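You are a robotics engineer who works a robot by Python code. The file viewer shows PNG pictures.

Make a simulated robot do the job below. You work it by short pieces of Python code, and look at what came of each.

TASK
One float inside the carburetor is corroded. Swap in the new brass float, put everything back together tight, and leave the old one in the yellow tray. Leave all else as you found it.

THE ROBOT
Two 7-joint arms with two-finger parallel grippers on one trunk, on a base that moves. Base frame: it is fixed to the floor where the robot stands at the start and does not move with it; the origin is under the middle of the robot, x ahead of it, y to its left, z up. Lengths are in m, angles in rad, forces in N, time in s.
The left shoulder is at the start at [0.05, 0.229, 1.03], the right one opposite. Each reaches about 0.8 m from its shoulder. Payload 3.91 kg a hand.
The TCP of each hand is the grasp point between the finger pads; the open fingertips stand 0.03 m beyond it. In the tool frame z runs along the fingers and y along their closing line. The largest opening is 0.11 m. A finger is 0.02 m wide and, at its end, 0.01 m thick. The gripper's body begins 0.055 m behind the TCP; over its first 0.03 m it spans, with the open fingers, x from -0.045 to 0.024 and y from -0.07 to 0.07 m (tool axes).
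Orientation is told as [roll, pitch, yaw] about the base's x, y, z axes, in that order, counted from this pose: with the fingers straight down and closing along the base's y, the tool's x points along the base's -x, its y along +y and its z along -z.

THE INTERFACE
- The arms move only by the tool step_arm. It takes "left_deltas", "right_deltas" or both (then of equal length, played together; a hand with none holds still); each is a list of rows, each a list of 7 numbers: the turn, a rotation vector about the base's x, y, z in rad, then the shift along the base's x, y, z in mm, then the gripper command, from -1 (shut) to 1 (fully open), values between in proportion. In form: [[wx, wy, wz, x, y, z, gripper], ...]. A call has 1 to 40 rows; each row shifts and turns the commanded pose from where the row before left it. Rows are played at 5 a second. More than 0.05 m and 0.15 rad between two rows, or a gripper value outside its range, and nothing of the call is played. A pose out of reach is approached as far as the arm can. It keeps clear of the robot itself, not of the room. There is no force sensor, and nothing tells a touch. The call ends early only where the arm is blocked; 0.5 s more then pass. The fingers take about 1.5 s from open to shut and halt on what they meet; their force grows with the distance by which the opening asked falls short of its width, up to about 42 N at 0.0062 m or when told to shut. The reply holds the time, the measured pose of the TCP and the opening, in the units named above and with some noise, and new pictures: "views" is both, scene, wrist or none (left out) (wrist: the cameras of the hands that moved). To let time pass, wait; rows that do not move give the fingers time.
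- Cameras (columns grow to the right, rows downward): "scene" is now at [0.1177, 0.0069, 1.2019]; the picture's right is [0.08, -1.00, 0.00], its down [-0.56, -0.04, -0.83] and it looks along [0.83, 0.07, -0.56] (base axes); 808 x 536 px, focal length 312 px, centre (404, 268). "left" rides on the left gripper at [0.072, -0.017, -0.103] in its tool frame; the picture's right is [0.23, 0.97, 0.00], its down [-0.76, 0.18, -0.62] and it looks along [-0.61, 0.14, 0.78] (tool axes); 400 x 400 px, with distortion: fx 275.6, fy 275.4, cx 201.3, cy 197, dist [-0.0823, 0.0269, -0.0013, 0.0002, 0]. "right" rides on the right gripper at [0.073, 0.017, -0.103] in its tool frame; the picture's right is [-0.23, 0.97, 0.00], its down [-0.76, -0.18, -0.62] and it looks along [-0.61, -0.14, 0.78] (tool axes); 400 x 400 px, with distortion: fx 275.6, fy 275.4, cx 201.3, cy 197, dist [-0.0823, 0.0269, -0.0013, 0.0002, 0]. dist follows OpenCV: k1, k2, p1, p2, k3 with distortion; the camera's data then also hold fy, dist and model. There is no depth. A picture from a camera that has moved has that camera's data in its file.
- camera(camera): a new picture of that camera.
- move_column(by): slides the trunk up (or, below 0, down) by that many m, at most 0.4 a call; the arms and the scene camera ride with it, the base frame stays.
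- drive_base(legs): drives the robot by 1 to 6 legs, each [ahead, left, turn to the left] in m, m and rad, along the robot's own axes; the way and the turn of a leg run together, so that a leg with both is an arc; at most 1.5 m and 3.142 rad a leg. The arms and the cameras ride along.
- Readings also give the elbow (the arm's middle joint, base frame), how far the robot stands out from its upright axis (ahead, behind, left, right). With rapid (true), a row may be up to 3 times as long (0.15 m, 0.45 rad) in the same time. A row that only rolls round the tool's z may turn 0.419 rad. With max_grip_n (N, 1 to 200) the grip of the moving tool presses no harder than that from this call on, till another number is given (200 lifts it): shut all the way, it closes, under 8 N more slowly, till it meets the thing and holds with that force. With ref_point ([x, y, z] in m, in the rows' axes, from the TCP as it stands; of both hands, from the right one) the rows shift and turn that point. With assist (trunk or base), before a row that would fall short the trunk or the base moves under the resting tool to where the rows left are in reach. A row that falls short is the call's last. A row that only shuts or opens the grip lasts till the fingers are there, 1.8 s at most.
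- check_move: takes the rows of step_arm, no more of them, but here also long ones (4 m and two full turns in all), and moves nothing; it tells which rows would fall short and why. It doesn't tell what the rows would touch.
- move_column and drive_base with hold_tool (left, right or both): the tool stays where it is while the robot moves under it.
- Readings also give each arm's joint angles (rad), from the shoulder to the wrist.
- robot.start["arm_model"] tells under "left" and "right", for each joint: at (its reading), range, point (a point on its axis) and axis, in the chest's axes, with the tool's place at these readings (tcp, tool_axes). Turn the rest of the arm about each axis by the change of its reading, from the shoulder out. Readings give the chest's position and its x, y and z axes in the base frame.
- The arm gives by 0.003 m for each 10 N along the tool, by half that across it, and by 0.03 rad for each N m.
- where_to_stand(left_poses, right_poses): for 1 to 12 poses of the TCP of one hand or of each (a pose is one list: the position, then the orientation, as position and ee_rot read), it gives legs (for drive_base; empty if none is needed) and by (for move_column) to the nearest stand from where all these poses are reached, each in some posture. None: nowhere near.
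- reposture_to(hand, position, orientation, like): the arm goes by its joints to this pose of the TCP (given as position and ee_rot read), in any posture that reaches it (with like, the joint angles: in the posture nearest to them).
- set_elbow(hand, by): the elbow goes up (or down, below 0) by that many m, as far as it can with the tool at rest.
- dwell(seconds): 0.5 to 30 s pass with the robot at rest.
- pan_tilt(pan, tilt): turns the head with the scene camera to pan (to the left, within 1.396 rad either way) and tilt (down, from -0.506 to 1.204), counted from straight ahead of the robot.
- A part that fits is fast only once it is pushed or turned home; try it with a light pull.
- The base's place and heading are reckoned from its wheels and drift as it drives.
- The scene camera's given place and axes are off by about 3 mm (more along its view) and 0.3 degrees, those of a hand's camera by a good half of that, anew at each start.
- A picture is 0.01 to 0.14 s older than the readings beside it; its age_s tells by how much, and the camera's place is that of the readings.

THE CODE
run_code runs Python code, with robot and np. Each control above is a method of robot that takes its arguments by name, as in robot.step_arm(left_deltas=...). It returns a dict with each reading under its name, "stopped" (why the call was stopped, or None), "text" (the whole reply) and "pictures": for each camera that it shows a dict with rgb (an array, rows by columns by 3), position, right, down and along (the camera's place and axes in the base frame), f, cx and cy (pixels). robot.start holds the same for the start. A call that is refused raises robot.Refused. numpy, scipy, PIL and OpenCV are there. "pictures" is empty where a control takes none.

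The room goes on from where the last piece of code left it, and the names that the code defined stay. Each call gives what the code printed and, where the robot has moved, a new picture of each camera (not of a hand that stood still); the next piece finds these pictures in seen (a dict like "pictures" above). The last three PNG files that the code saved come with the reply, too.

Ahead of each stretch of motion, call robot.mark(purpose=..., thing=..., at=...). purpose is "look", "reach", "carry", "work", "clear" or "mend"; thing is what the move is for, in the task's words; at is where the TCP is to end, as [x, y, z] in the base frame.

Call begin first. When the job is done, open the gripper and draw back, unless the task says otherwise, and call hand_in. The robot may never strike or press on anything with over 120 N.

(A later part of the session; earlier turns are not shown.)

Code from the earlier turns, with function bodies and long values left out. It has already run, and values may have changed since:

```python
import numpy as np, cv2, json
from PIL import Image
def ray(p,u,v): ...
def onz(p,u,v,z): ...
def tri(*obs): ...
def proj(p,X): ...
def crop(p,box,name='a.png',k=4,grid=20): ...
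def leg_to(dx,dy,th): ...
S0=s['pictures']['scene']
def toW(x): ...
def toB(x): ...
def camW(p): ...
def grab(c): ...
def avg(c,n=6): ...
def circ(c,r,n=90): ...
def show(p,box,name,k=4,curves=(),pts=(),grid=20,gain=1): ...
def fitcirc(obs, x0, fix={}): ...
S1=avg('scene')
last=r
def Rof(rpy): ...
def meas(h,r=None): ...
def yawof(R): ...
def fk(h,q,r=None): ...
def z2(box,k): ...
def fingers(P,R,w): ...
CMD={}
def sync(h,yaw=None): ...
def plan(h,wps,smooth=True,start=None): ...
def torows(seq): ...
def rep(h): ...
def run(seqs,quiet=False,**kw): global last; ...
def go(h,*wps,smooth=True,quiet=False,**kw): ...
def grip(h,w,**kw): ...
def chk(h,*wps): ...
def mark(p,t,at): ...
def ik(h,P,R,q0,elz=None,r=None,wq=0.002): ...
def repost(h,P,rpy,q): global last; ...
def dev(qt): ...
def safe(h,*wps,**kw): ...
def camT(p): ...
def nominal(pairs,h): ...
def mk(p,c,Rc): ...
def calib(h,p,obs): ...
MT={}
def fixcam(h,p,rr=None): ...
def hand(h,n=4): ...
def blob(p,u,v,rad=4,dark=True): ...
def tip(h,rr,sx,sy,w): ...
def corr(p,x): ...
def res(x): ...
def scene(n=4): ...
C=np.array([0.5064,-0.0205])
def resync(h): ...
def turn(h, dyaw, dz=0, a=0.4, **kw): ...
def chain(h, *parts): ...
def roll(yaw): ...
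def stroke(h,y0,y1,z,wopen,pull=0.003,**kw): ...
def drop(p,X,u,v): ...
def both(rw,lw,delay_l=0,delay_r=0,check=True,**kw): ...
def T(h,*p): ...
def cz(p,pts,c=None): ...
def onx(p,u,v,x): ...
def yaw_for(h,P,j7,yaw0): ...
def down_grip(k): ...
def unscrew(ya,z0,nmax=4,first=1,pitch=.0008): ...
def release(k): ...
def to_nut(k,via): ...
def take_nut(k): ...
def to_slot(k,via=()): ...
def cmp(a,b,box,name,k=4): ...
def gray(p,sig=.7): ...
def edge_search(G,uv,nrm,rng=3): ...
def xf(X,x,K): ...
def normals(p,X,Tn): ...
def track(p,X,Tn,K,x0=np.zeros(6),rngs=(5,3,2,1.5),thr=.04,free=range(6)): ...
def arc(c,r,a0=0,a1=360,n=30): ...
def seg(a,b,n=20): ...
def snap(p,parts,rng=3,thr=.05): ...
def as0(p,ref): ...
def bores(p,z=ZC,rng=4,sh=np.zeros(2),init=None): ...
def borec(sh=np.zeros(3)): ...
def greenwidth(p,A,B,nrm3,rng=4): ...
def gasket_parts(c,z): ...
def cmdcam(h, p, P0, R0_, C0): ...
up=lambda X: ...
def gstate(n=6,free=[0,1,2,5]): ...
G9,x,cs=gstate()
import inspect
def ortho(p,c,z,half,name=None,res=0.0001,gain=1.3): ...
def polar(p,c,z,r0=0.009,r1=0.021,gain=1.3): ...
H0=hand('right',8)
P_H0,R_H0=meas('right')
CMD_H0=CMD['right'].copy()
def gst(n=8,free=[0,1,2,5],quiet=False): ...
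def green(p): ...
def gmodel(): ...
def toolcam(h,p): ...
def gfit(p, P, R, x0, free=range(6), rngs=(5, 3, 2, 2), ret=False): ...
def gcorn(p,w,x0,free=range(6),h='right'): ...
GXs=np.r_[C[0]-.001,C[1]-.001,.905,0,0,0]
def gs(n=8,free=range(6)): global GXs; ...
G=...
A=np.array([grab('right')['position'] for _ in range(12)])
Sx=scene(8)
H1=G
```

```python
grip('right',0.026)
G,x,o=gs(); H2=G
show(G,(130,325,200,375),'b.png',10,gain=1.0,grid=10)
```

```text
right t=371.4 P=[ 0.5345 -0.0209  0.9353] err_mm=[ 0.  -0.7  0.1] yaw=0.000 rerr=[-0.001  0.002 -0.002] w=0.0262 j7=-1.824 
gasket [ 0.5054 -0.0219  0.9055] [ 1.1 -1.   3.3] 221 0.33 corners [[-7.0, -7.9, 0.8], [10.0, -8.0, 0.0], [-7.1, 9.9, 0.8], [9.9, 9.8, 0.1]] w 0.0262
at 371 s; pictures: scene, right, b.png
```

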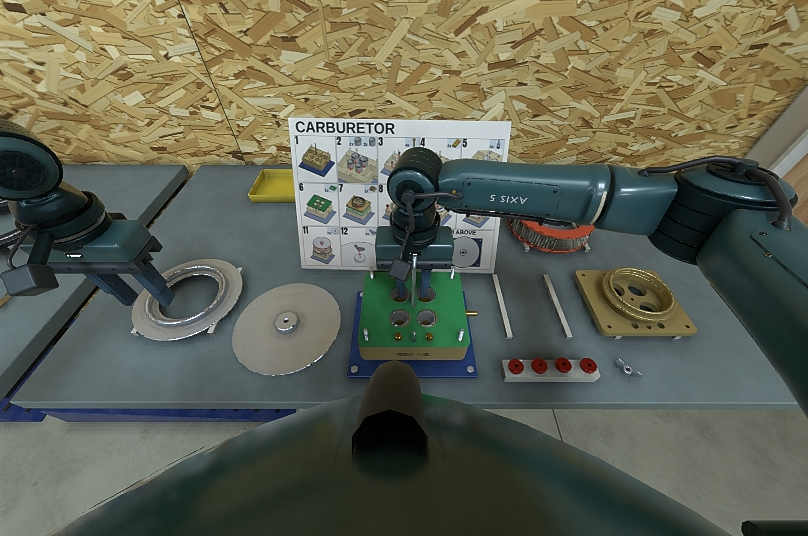

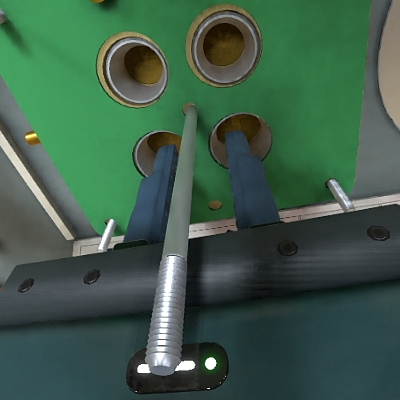

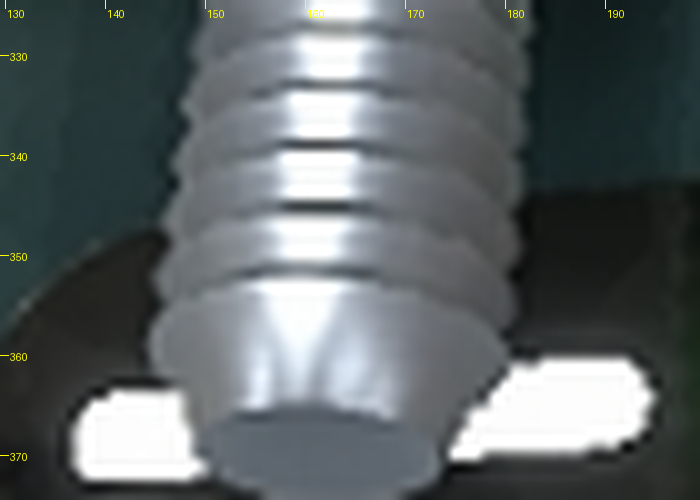

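```python
grip('right',0.0)
G,x,o=gs(); H3=G
ortho(H3,np.array([C[0],C[1]]),GXs[2],0.05,'a.png',res=0.0001)
ortho(H2,np.array([C[0],C[1]]),GXs[2],0.05,'b.png',res=0.0001)
```

```text
right t=372.6 P=[ 0.534  -0.021   0.9356] err_mm=[-0.5 -0.8  0.4] yaw=0.000 rerr=[-0.001  0.004 -0.002] w=0.0141 j7=-1.824 
gasket [ 0.5078 -0.0209  0.9052] [3.4 5.3 4. ] 224 0.37 corners [[-9.5, -14.9, 1.1], [7.5, -15.0, 0.5], [-9.5, 15.0, 1.2], [7.4, 14.9, 0.6]] w 0.0141
at 373 s; pictures: scene, right, a.png, b.png
```

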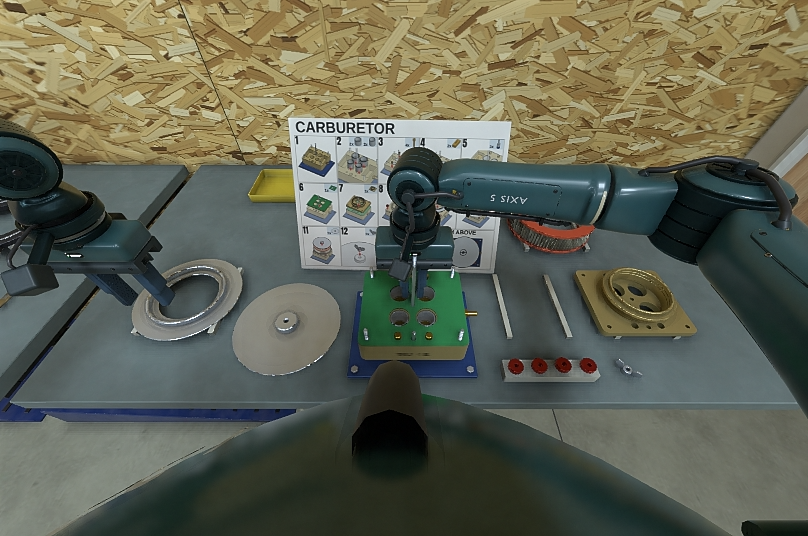

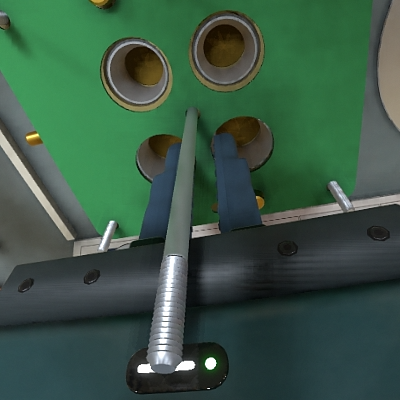

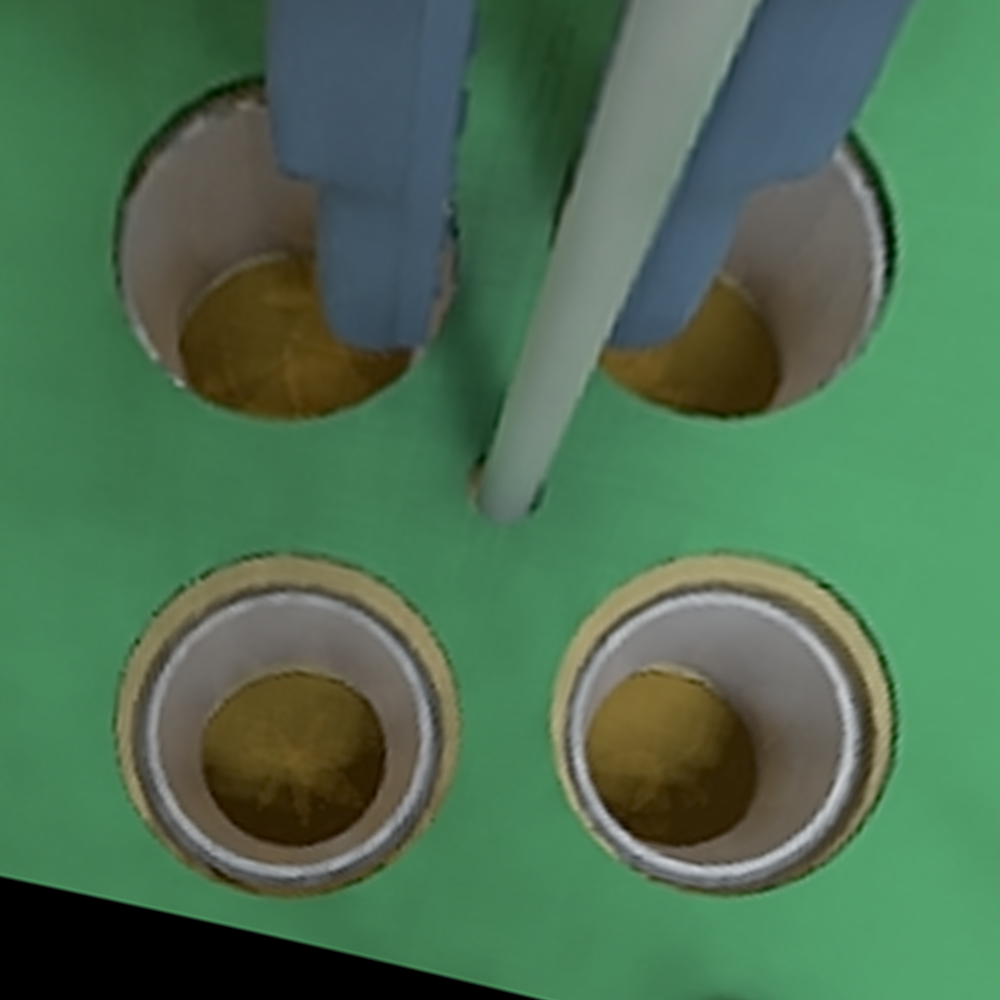

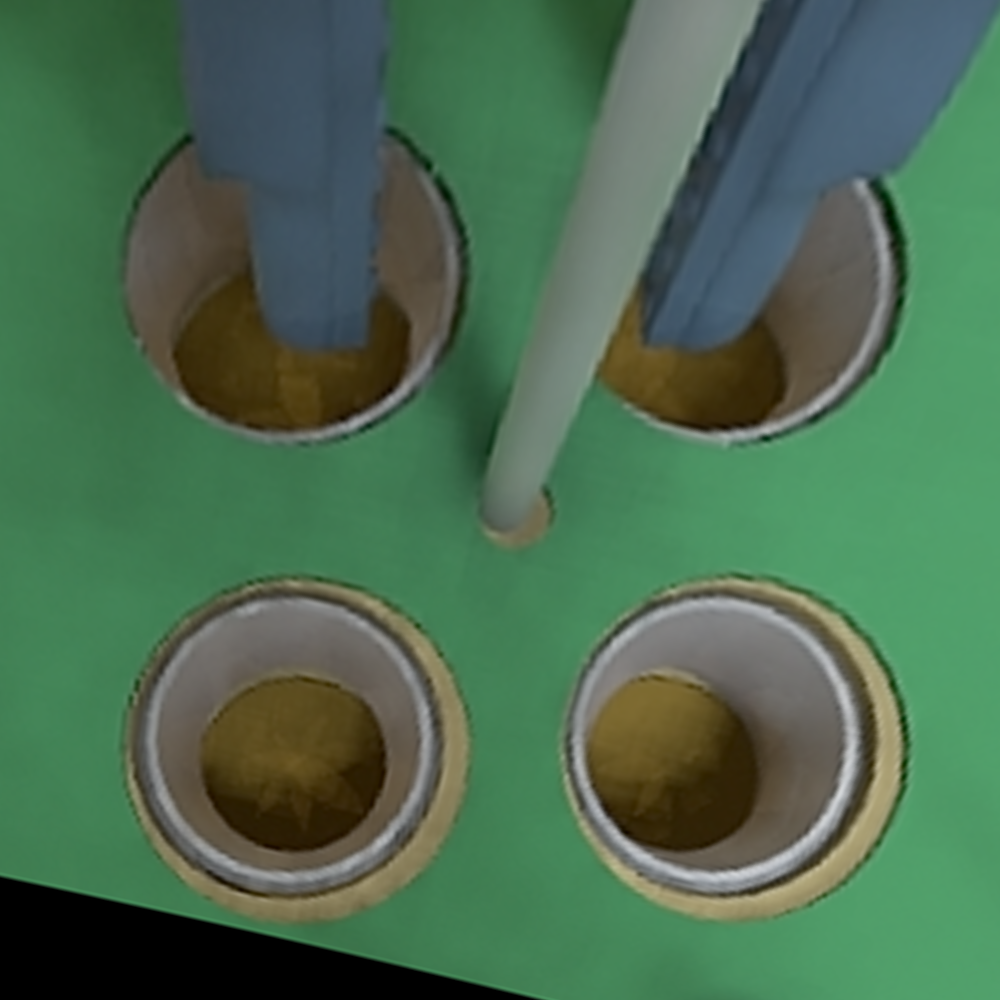

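```python
mark('carry','gasket',[0.532,-0.021,0.968])
go('right',dict(d=[-0.001,0,0],n=1),dict(d=[0,0,0.005],v=0.0015))
G,x,o=gs(); H4=G
ortho(H4,np.array([C[0],C[1]]),GXs[2],0.05,'a.png',res=0.0001)
Sx=scene(6); show(Sx,(345,255,485,375),'b.png',7,gain=1.2)
```

```text
right t=374.1 P=[ 0.5325 -0.0216  0.9394] err_mm=[-1.  -1.4 -0.8] yaw=0.000 rerr=[-0.002  0.002 -0.002] w=0.0141 j7=-1.819 
gasket [ 0.5075 -0.021   0.9081] [29.6  3.   7.2] 186 0.26 corners [[-10.2, -14.8, 3.1], [6.8, -14.9, 2.4], [-10.3, 15.1, 3.5], [6.7, 15.0, 2.8]] w 0.0141
at 374 s; pictures: scene, right, a.png, b.png
```

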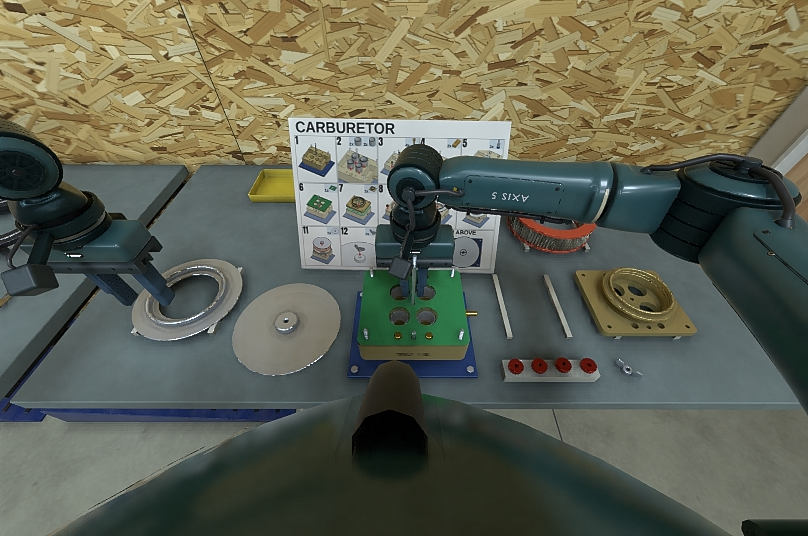

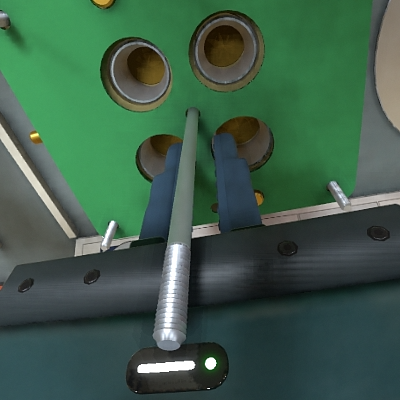

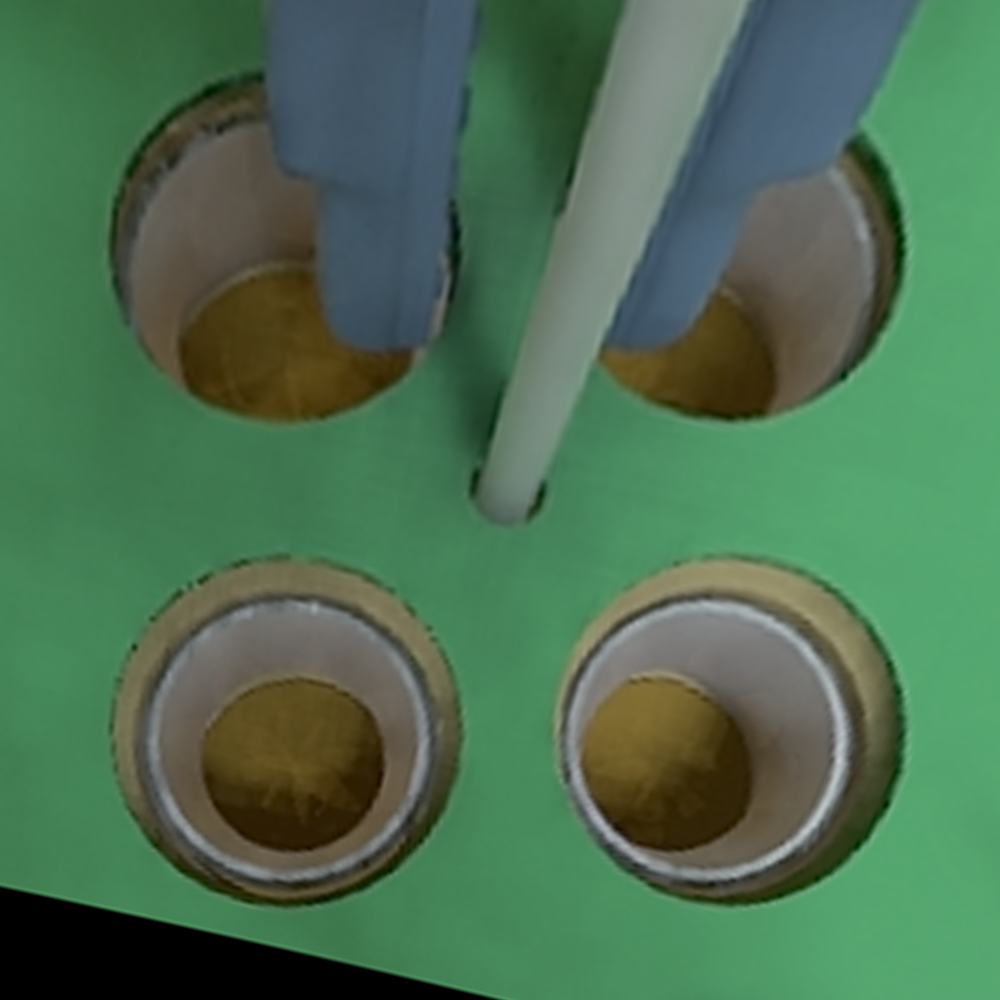

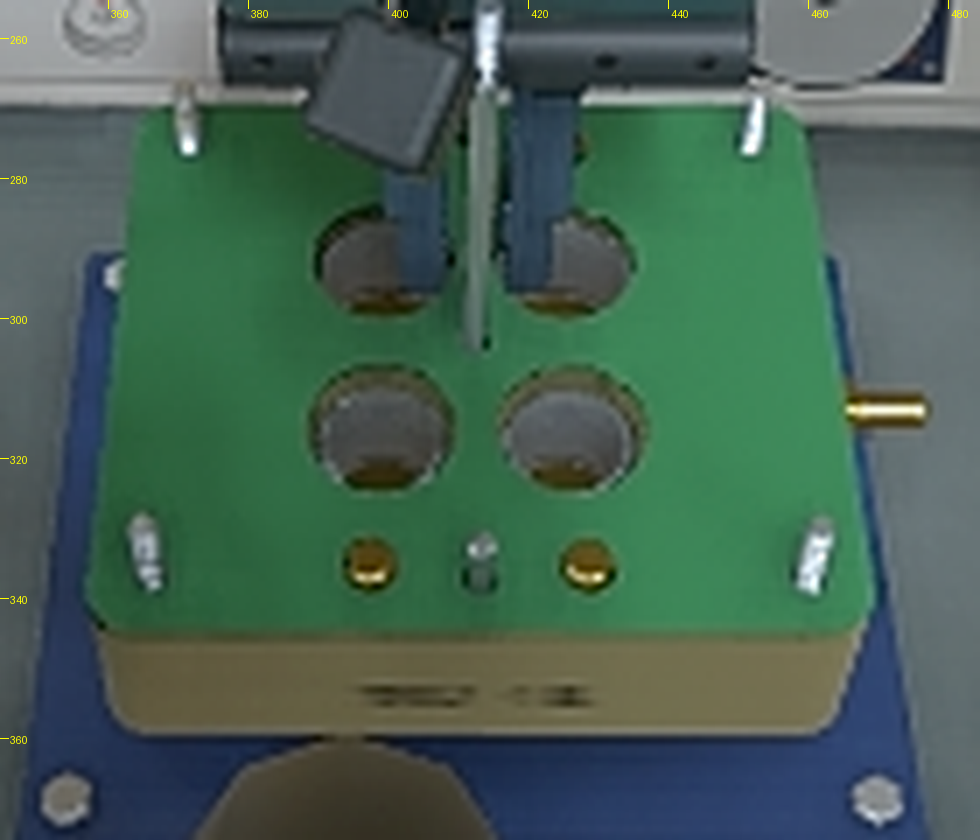

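```python
x,o,ok,tg=gcorn(H4,0.0141,np.r_[0.5068,-0.0209,0.9100,0,0,0]); GXs=x
cmp(H3,H4,(0,0,400,240),'a.png',3)
```

```text
gasket [ 0.5068 -0.0209  0.9102] [1.3 4.4 2.7] 209 0.38 corners [[-9.4, -15.0, 1.1], [7.6, -15.0, 0.5], [-9.5, 14.9, 1.1], [7.5, 14.9, 0.5]] w 0.0141
at 374 s; pictures: a.png
```

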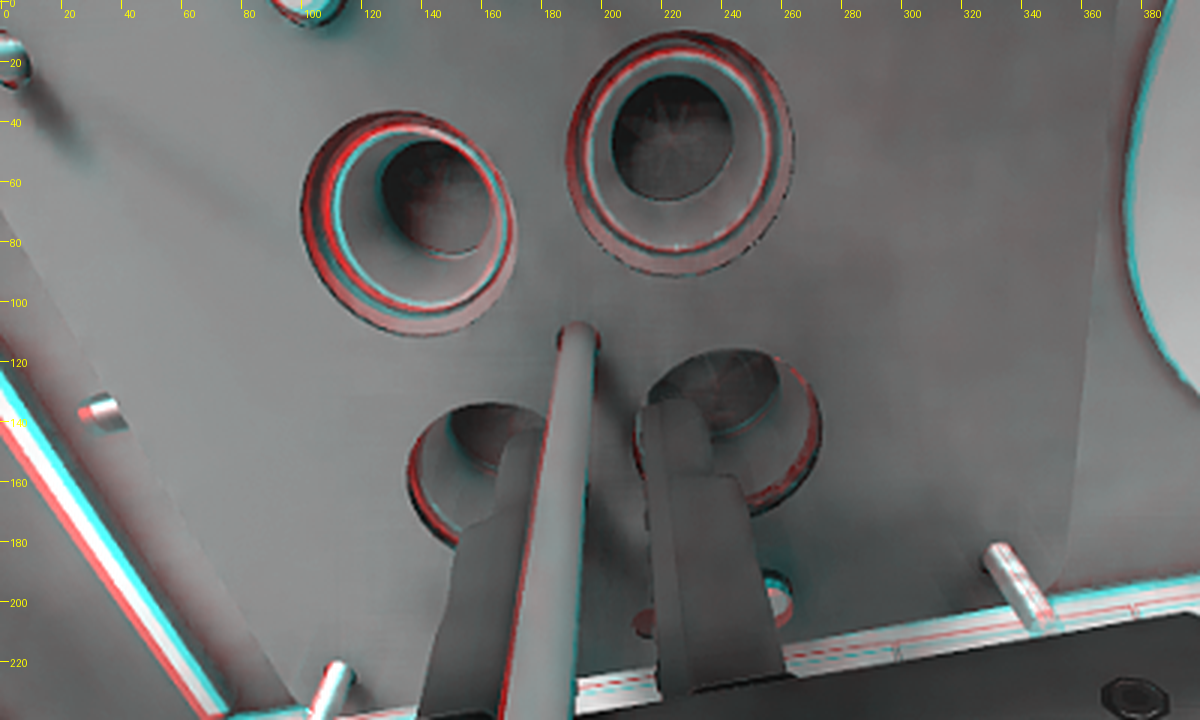

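```python
GASpose=CMD['right'].copy(); GASpose[2]-=0.005; GasGrip=H3
def gs(n=8,free=range(6)):
    global GXs
    G,P,R=cmdcam('right',avg('right',n),P_H0,R_H0,CMD_H0)
    x0=GXs.copy()
    if gs.held: x0[:3]+=CMD['right'][:3]-gs.c[:3]
    gs.c=CMD['right'].copy()
    x,o,ok,tg=gcorn(G,last['right_width'],x0,free); GXs=x; return G,x,o
gs.held=True; gs.c=CMD['right'].copy()
mark('carry','gasket',[0.532,-0.021,0.975])
go('right',dict(d=[-0.0003,0,0.035],v=0.003))
G,x,o=gs(); H5=G
ortho(H5,np.array([C[0],C[1]]),GXs[2],0.05,'a.png',res=0.0001)
Sx=scene(6); show(Sx,(345,235,485,375),'b.png',7,gain=1.2)
```

```text
right t=377.1 P=[ 0.531  -0.0212  0.9739] err_mm=[-2.2 -1.  -1.3] yaw=0.000 rerr=[-0.002  0.002 -0.002] w=0.0141 j7=-1.81 
gasket [ 0.5066 -0.021   0.9451] [1.4 2.5 5.8] 212 0.34 corners [[-9.5, -14.9, 1.2], [7.5, -15.0, 0.5], [-9.6, 15.0, 1.2], [7.4, 14.9, 0.5]] w 0.0141
at 377 s; pictures: scene, right, a.png, b.png
```

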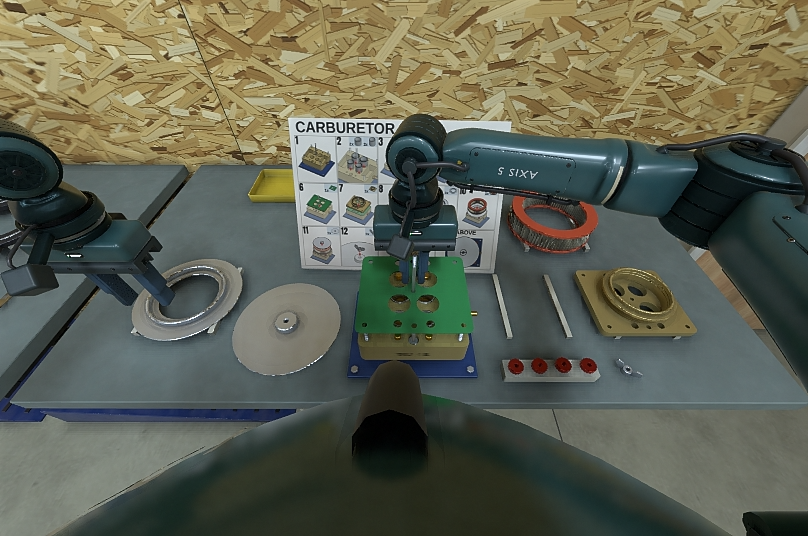

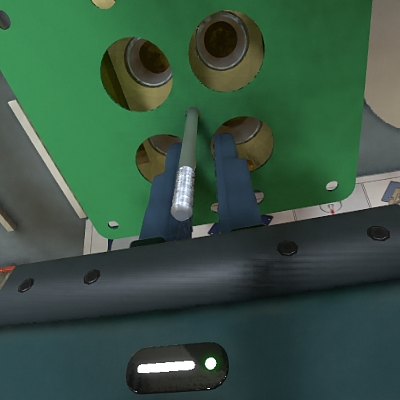

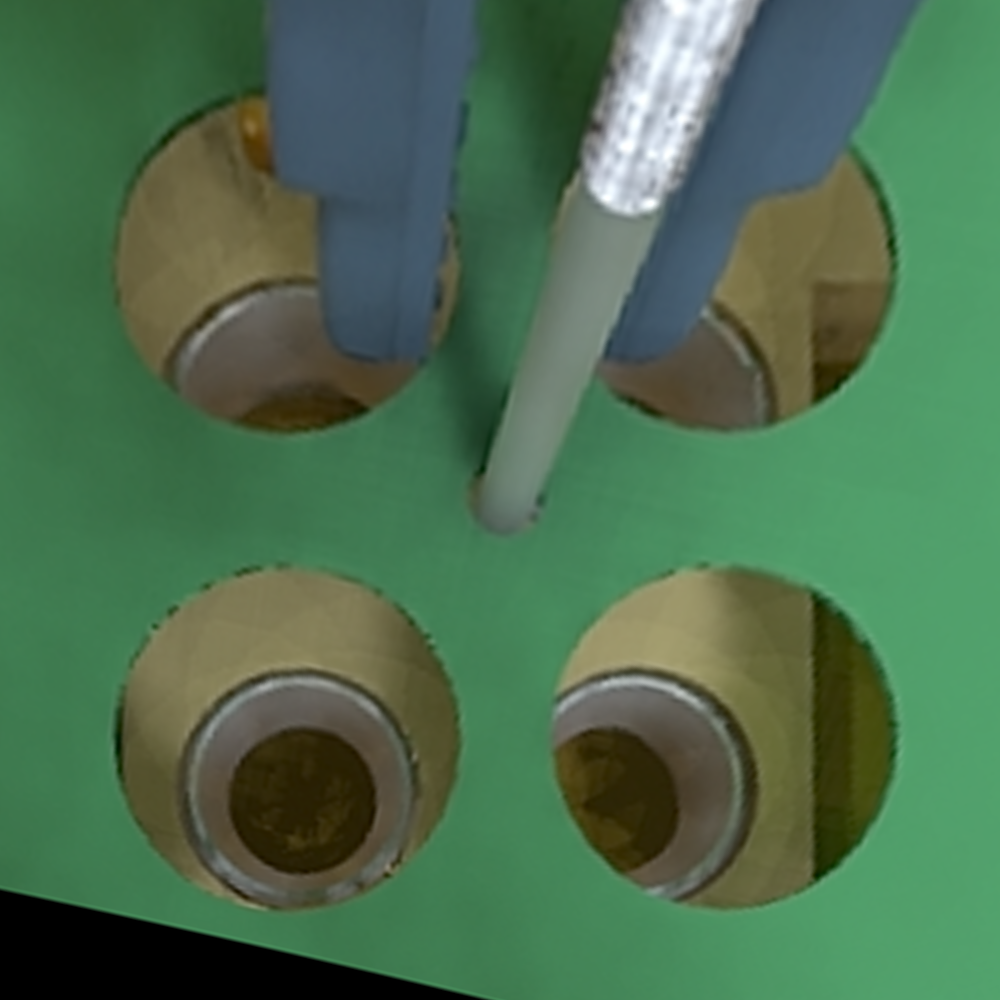

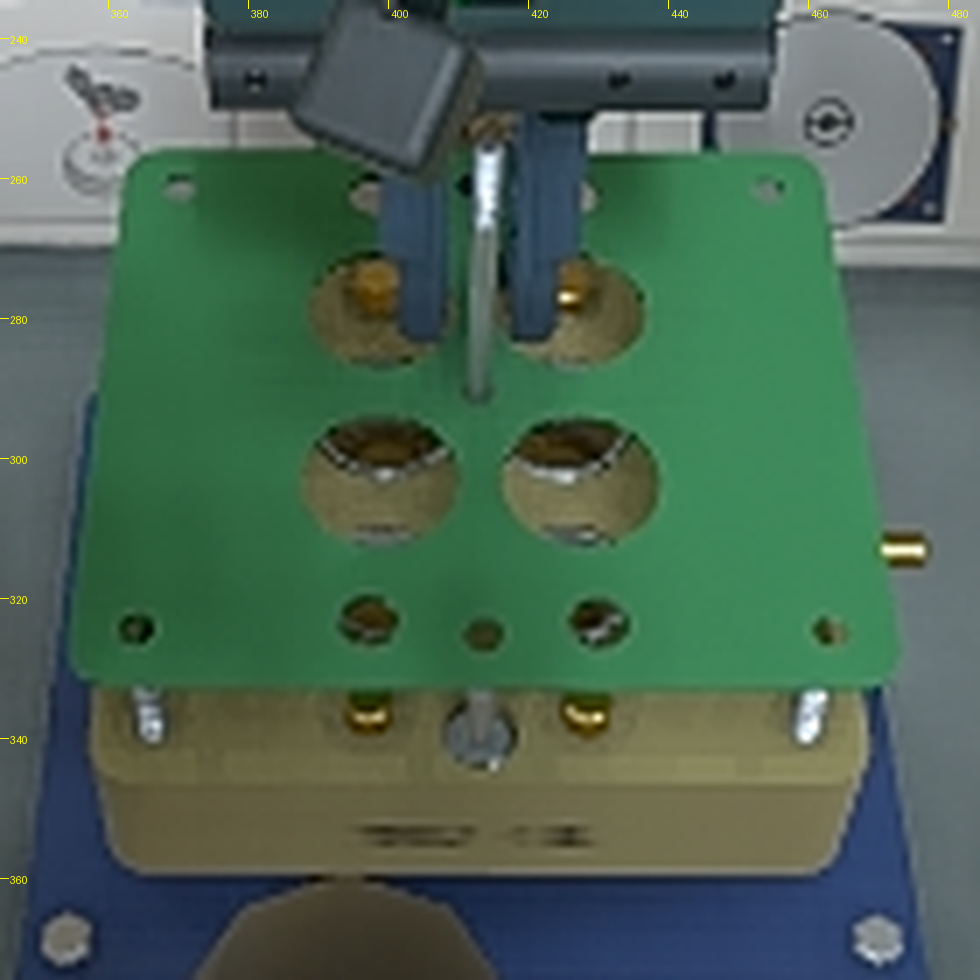

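```python
show(H5,(165,190,200,225),'a.png',16,grid=5)
```

```text
at 377 s; pictures: a.png
```

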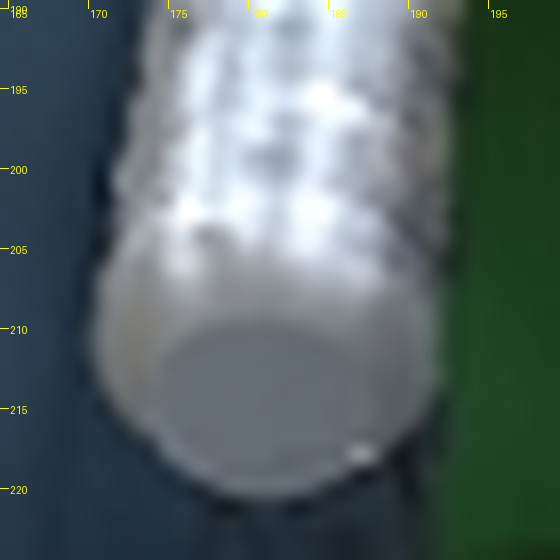

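```python
def atz(p,uv,z):
    o,d=ray(p,*uv); return o+d*(z-o[2])/d[2]
print(atz(H5,(180.6,214.5),1.0251), GXs[:3])
# stud base in H2 (gasket on the body) and hole centre
print(np.round(proj(H5,np.array([GXs[:3]])),1))
```

```text
[ 0.5066 -0.0215  1.0251] [ 0.5066 -0.021   0.9451]
[[192.6 113.6]]
at 377 s; pictures: none, as the robot has not moved
```

```python
mark('carry','gasket',[0.532,-0.021,1.075])
go('right',dict(d=[0,-0.0002,0.055],v=0.005))
G,x,o=gs(); H6=G
if abs(o[:,2].mean()-0.85)<0.4 and last['right_width']>0.0135:
    show(H6,(160,100,220,160),'a.png',12,grid=10)
print(np.round(proj(H6,np.array([[GXs[0],GXs[1],1.0251]])),1))
```

```text
right t=380.1 P=[ 0.5315 -0.0212  1.0306] err_mm=[-1.7 -0.8  0.4] yaw=0.000 rerr=[-0.001  0.002 -0.002] w=0.0141 j7=-1.803 
gasket [ 0.5063 -0.0212  1.0002] [0.3 1.9 3.8] 212 0.27 corners [[-9.3, -14.9, 1.1], [7.7, -15.0, 0.4], [-9.3, 15.0, 1.1], [7.6, 14.9, 0.4]] w 0.0141
[[190.4 132.7]]
at 380 s; pictures: scene, right, a.png
```

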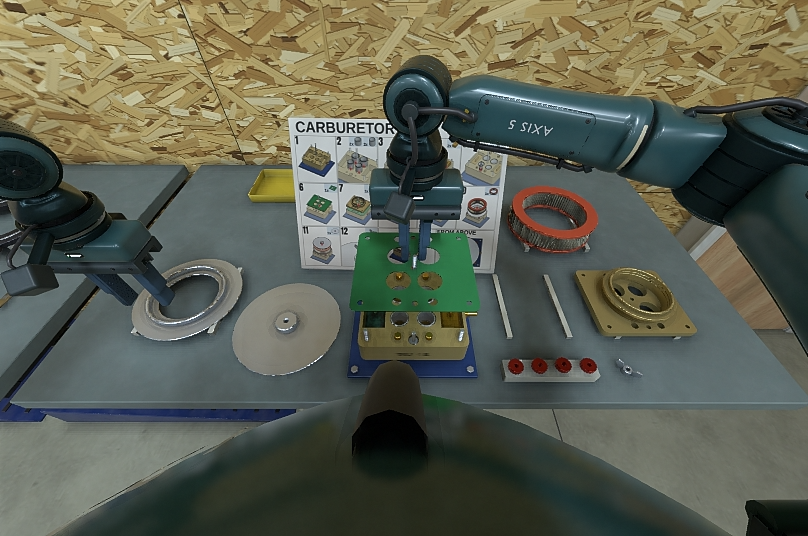

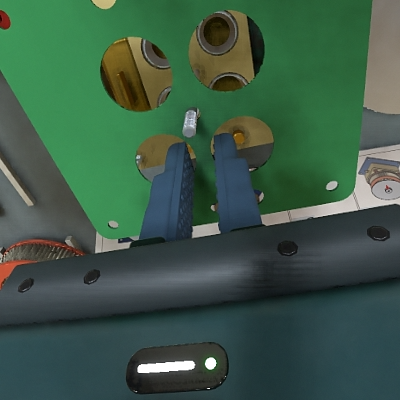

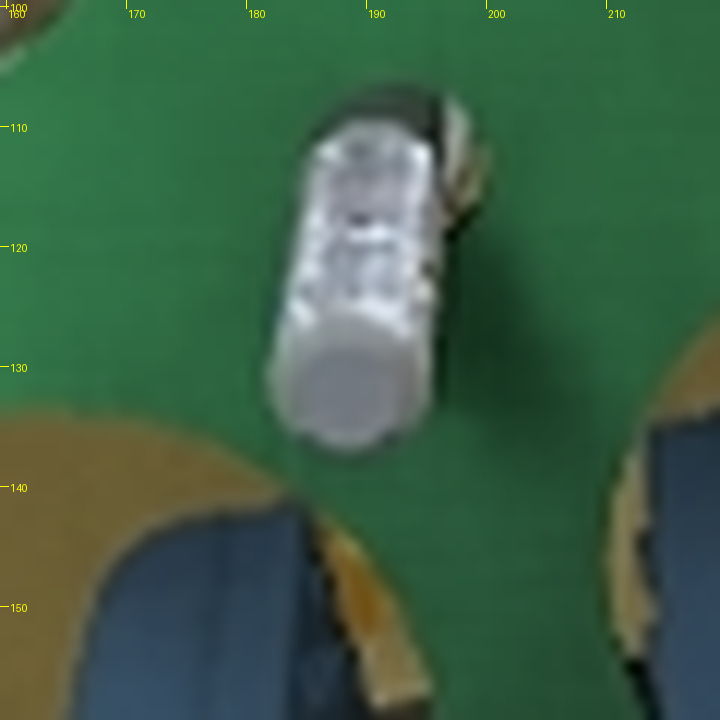

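```python
Sx=scene(4)
for uv in ((495,276),(508.5,336.5),(546.5,276.5),(570,336)): print(np.round(atz(Sx,uv,0.828),4))
mark('carry','gasket',[0.586,-0.255,0.875])
go('right',dict(d=[-0.0002,-0.0009,0.002],n=1),dict(d=[0,0,0.033],v=0.006),quiet=True)
GASup=CMD['right'].copy()
G,x,o=gs(3); H7=G
assert abs(o[:,2].mean()-0.8)<0.5
safe('right',dict(d=[0,0,0.012],n=1),dict(p=[0.540,-0.125,1.08],v=0.025),dict(p=[0.578,-0.235,0.975],v=0.03),dict(p=[0.588,-0.2545,0.90],v=0.025),dict(z=0.878,v=0.012))
G,x,o=gs(); H8=G
Sx=scene(6); show(Sx,(345,235,485,375),'b.png',7,gain=1.3)
show(Sx,(470,230,620,380),'a.png',6,gain=1.2)
```

```text
[ 0.6351 -0.2001  0.828 ]
[ 0.4909 -0.1969  0.828 ]
[ 0.6336 -0.3096  0.828 ]
[ 0.4919 -0.3098  0.828 ]
gasket [ 0.5061 -0.0221  1.0352] [1.5 2.1 3.1] 215 0.34 corners [[-9.3, -14.9, 1.1], [7.7, -14.9, 0.4], [-9.3, 15.0, 1.1], [7.7, 15.0, 0.4]] w 0.0141
right t=386.4 P=[ 0.5875 -0.2552  0.8766] err_mm=[-0.5 -0.7 -1.4] yaw=0.000 rerr=[-0.002  0.002 -0.002] w=0.0141 j7=-2.388 
gasket [ 0.5602 -0.2552  0.8486] [-1.4 -7.8  0.3] 85 0.12 corners [[-8.4, -14.9, 0.4], [8.6, -14.9, -0.4], [-8.4, 15.0, 0.4], [8.6, 15.0, -0.4]] w 0.0141
at 386 s; pictures: scene, right, b.png, a.png
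```

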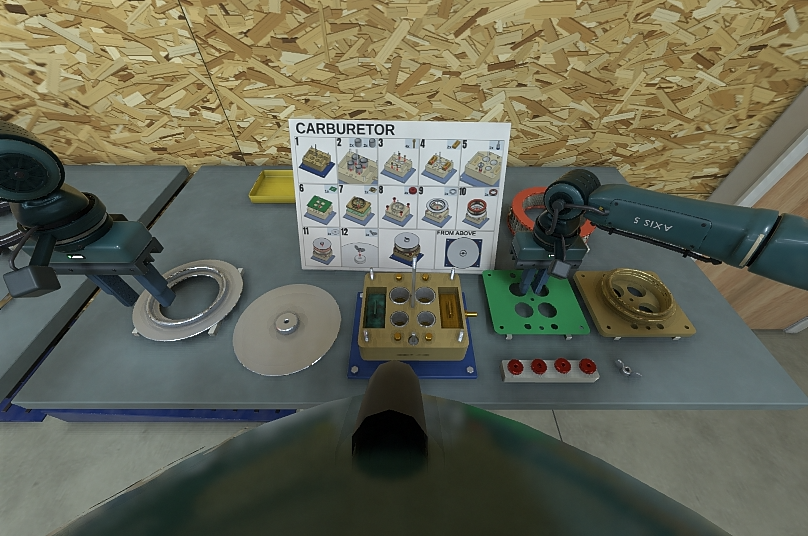

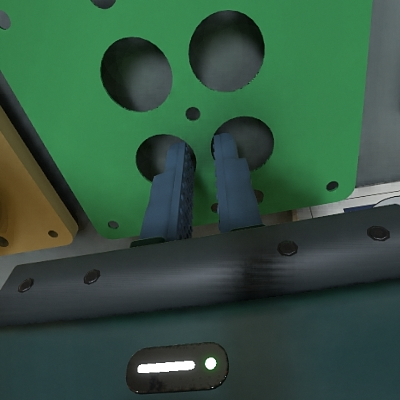

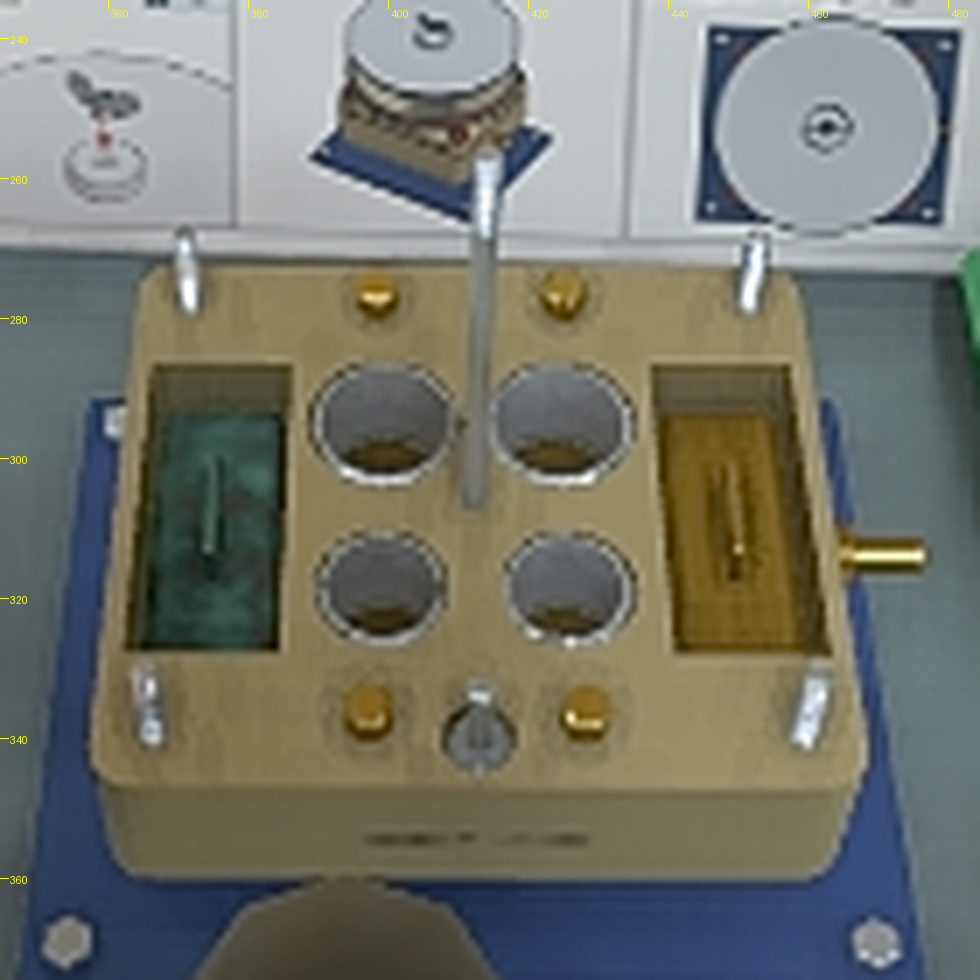

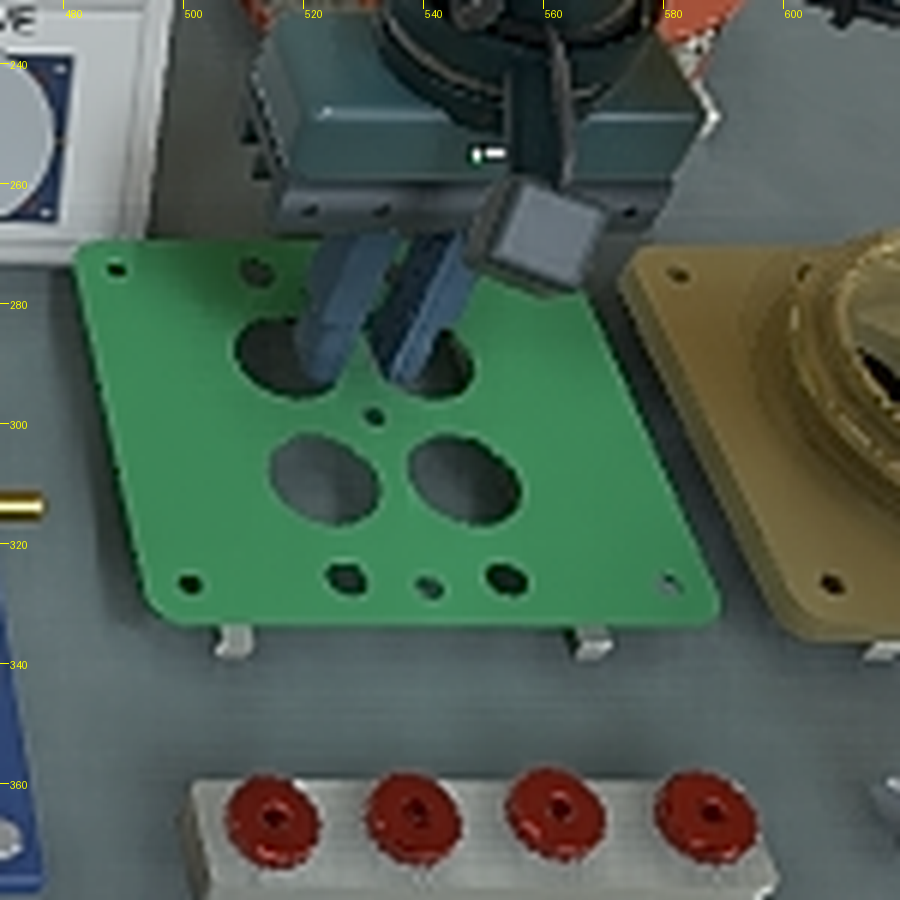

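```python
SB=Sx
for nm in ['S0','S1','S2','S3']:
    p=globals()[nm]; print(nm,np.round(p['position'],3))
Image.fromarray(S0['rgb']).resize((1616,1072),Image.LANCZOS).save('a.png')
Image.fromarray(S1['rgb']).resize((1616,1072),Image.LANCZOS).save('b.png')
print(robot.start['text'][:1500])
print(robot.start['arm_model'])
```

```text
S0 [0.118 0.007 1.202]
S1 [0.116 0.005 1.202]
S2 [ 0.206 -0.002  1.31 ]
S3 [ 0.206 -0.002  1.311]
clock: 0.0
left_position: [0.431, 0.1844, 1.0367]
left_ee_rot: [0.0, -0.001, 0.0]
left_width: 0.11
left_joint angles: [1.806, 0.703, -1.246, 1.707, 1.838, -2.011, 1.094]
left_elbow: [0.2888, 0.4139, 1.0936]
right_position: [0.2435, -0.4076, 0.9863]
right_ee_rot: [0.0, 0.001, 0.001]
right_width: 0.1099
right_joint angles: [0.834, 2.04, -0.469, 2.239, -1.068, 1.688, -2.738]
right_elbow: [-0.0361, -0.5112, 1.1312]
trunk travel left (down, up): [-0.25, 0.253]
robot x, y, heading: [-0.0001, -0.0008, 0.001]
stands out: [0.477, 0.295, 0.485, 0.58]
chest position: [0.0007, 0.0014, 1.03]
chest axes: [[1.0, 0.0, 0.0], [0.0, 1.0, 0.0], [0.0, 0.0, 1.0]]
head pan, tilt: [0.079, 0.592]
{'left': {'at': [1.80711, 0.70424, -1.24582, 1.70746, 1.83836, -2.0101, 1.09432], 'range': [[-1.15192, 2.96706], [-0.40143, 2.56563], [-2.56563, 2.56563], [0.03491, 2.51327], [-2.86234, 2.86234], [-2.00713, 2.00713], [-3.00197, 3.00197]], 'point': [[0.05, 0.1646, 0.0], [0.05, 0.229, 0.0], [0.1189, 0.2892, 0.0166], [0.2901, 0.4153, 0.0644], [0.3462, 0.349, 0.11], [0.431, 0.185, 0.1968], [0.431, 0.185, 0.1418]], 'axis': [[0.0, -1.0, 0.0], [-0.2341, 0.0, 0.9722], [-0.741, -0.6474, -0.1784], [0.4228, -0.2434, -0.8729], [-0.416, 0.8037, -0.4255], [-0.8883, -0.4594, 0.0007], [0.0005, 0.0006, 1.0]], 'slides': [False, False, False, False, False, False, False], 'tcp': [0.4309, 0.1849, 0.0068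], 'tool_axes': [[-1.0, -0.0008, 0.0005], [-0.0008, 1.0, -0.0006], [-0.0005, -0.0006, -1.0]]}, 'right': {'at': [0.83392, 2.04064, -0.46967, 2.23856, -1.06832, 1.68861, -2.7379], 'range': [[-1.15192, 2.96706], [-0.40143, 2.56563], [-2.56563, 2.56563], [0.03491, 2.51327], [-2.86234, 2.86234], [-2.00713, 2.00713], [-3.00197, 3.00197]], 'point': [[0.05, -0.1646, 0.0], [0.05, -0.229, 0.0], [0.0188, -0.3119, 0.0283], [-0.036, -0.5095, 0.1021], [0.0575, -0.4885, 0.1229], [0.2437, -0.4087, 0.1468], [0.2438, -0.4088, 0.0918]], 'axis': [[0.0, -1.0, 0.0], [-0.672, 0.0, -0.7405], [-0.3353, -0.8916, 0.3043], [-0.2846, 0.4037, 0.8695], [0.9128, 0.3911, 0.1171], [-0.3936, 0.9193, -0.0018], [0.0003, -0.0018, -1.0]], 'slides': [False, False, False, False, False, False, False], 'tcp': [0.2438, -0.409, -0.0432], 'tool_axes': [[-1.0, -0.0009, -0.0003], [-0.0009, 1.0, -0.0018], [0.0003, -0.0018, -1.0]]}}
at 386 s; pictures: a.png, b.png
```

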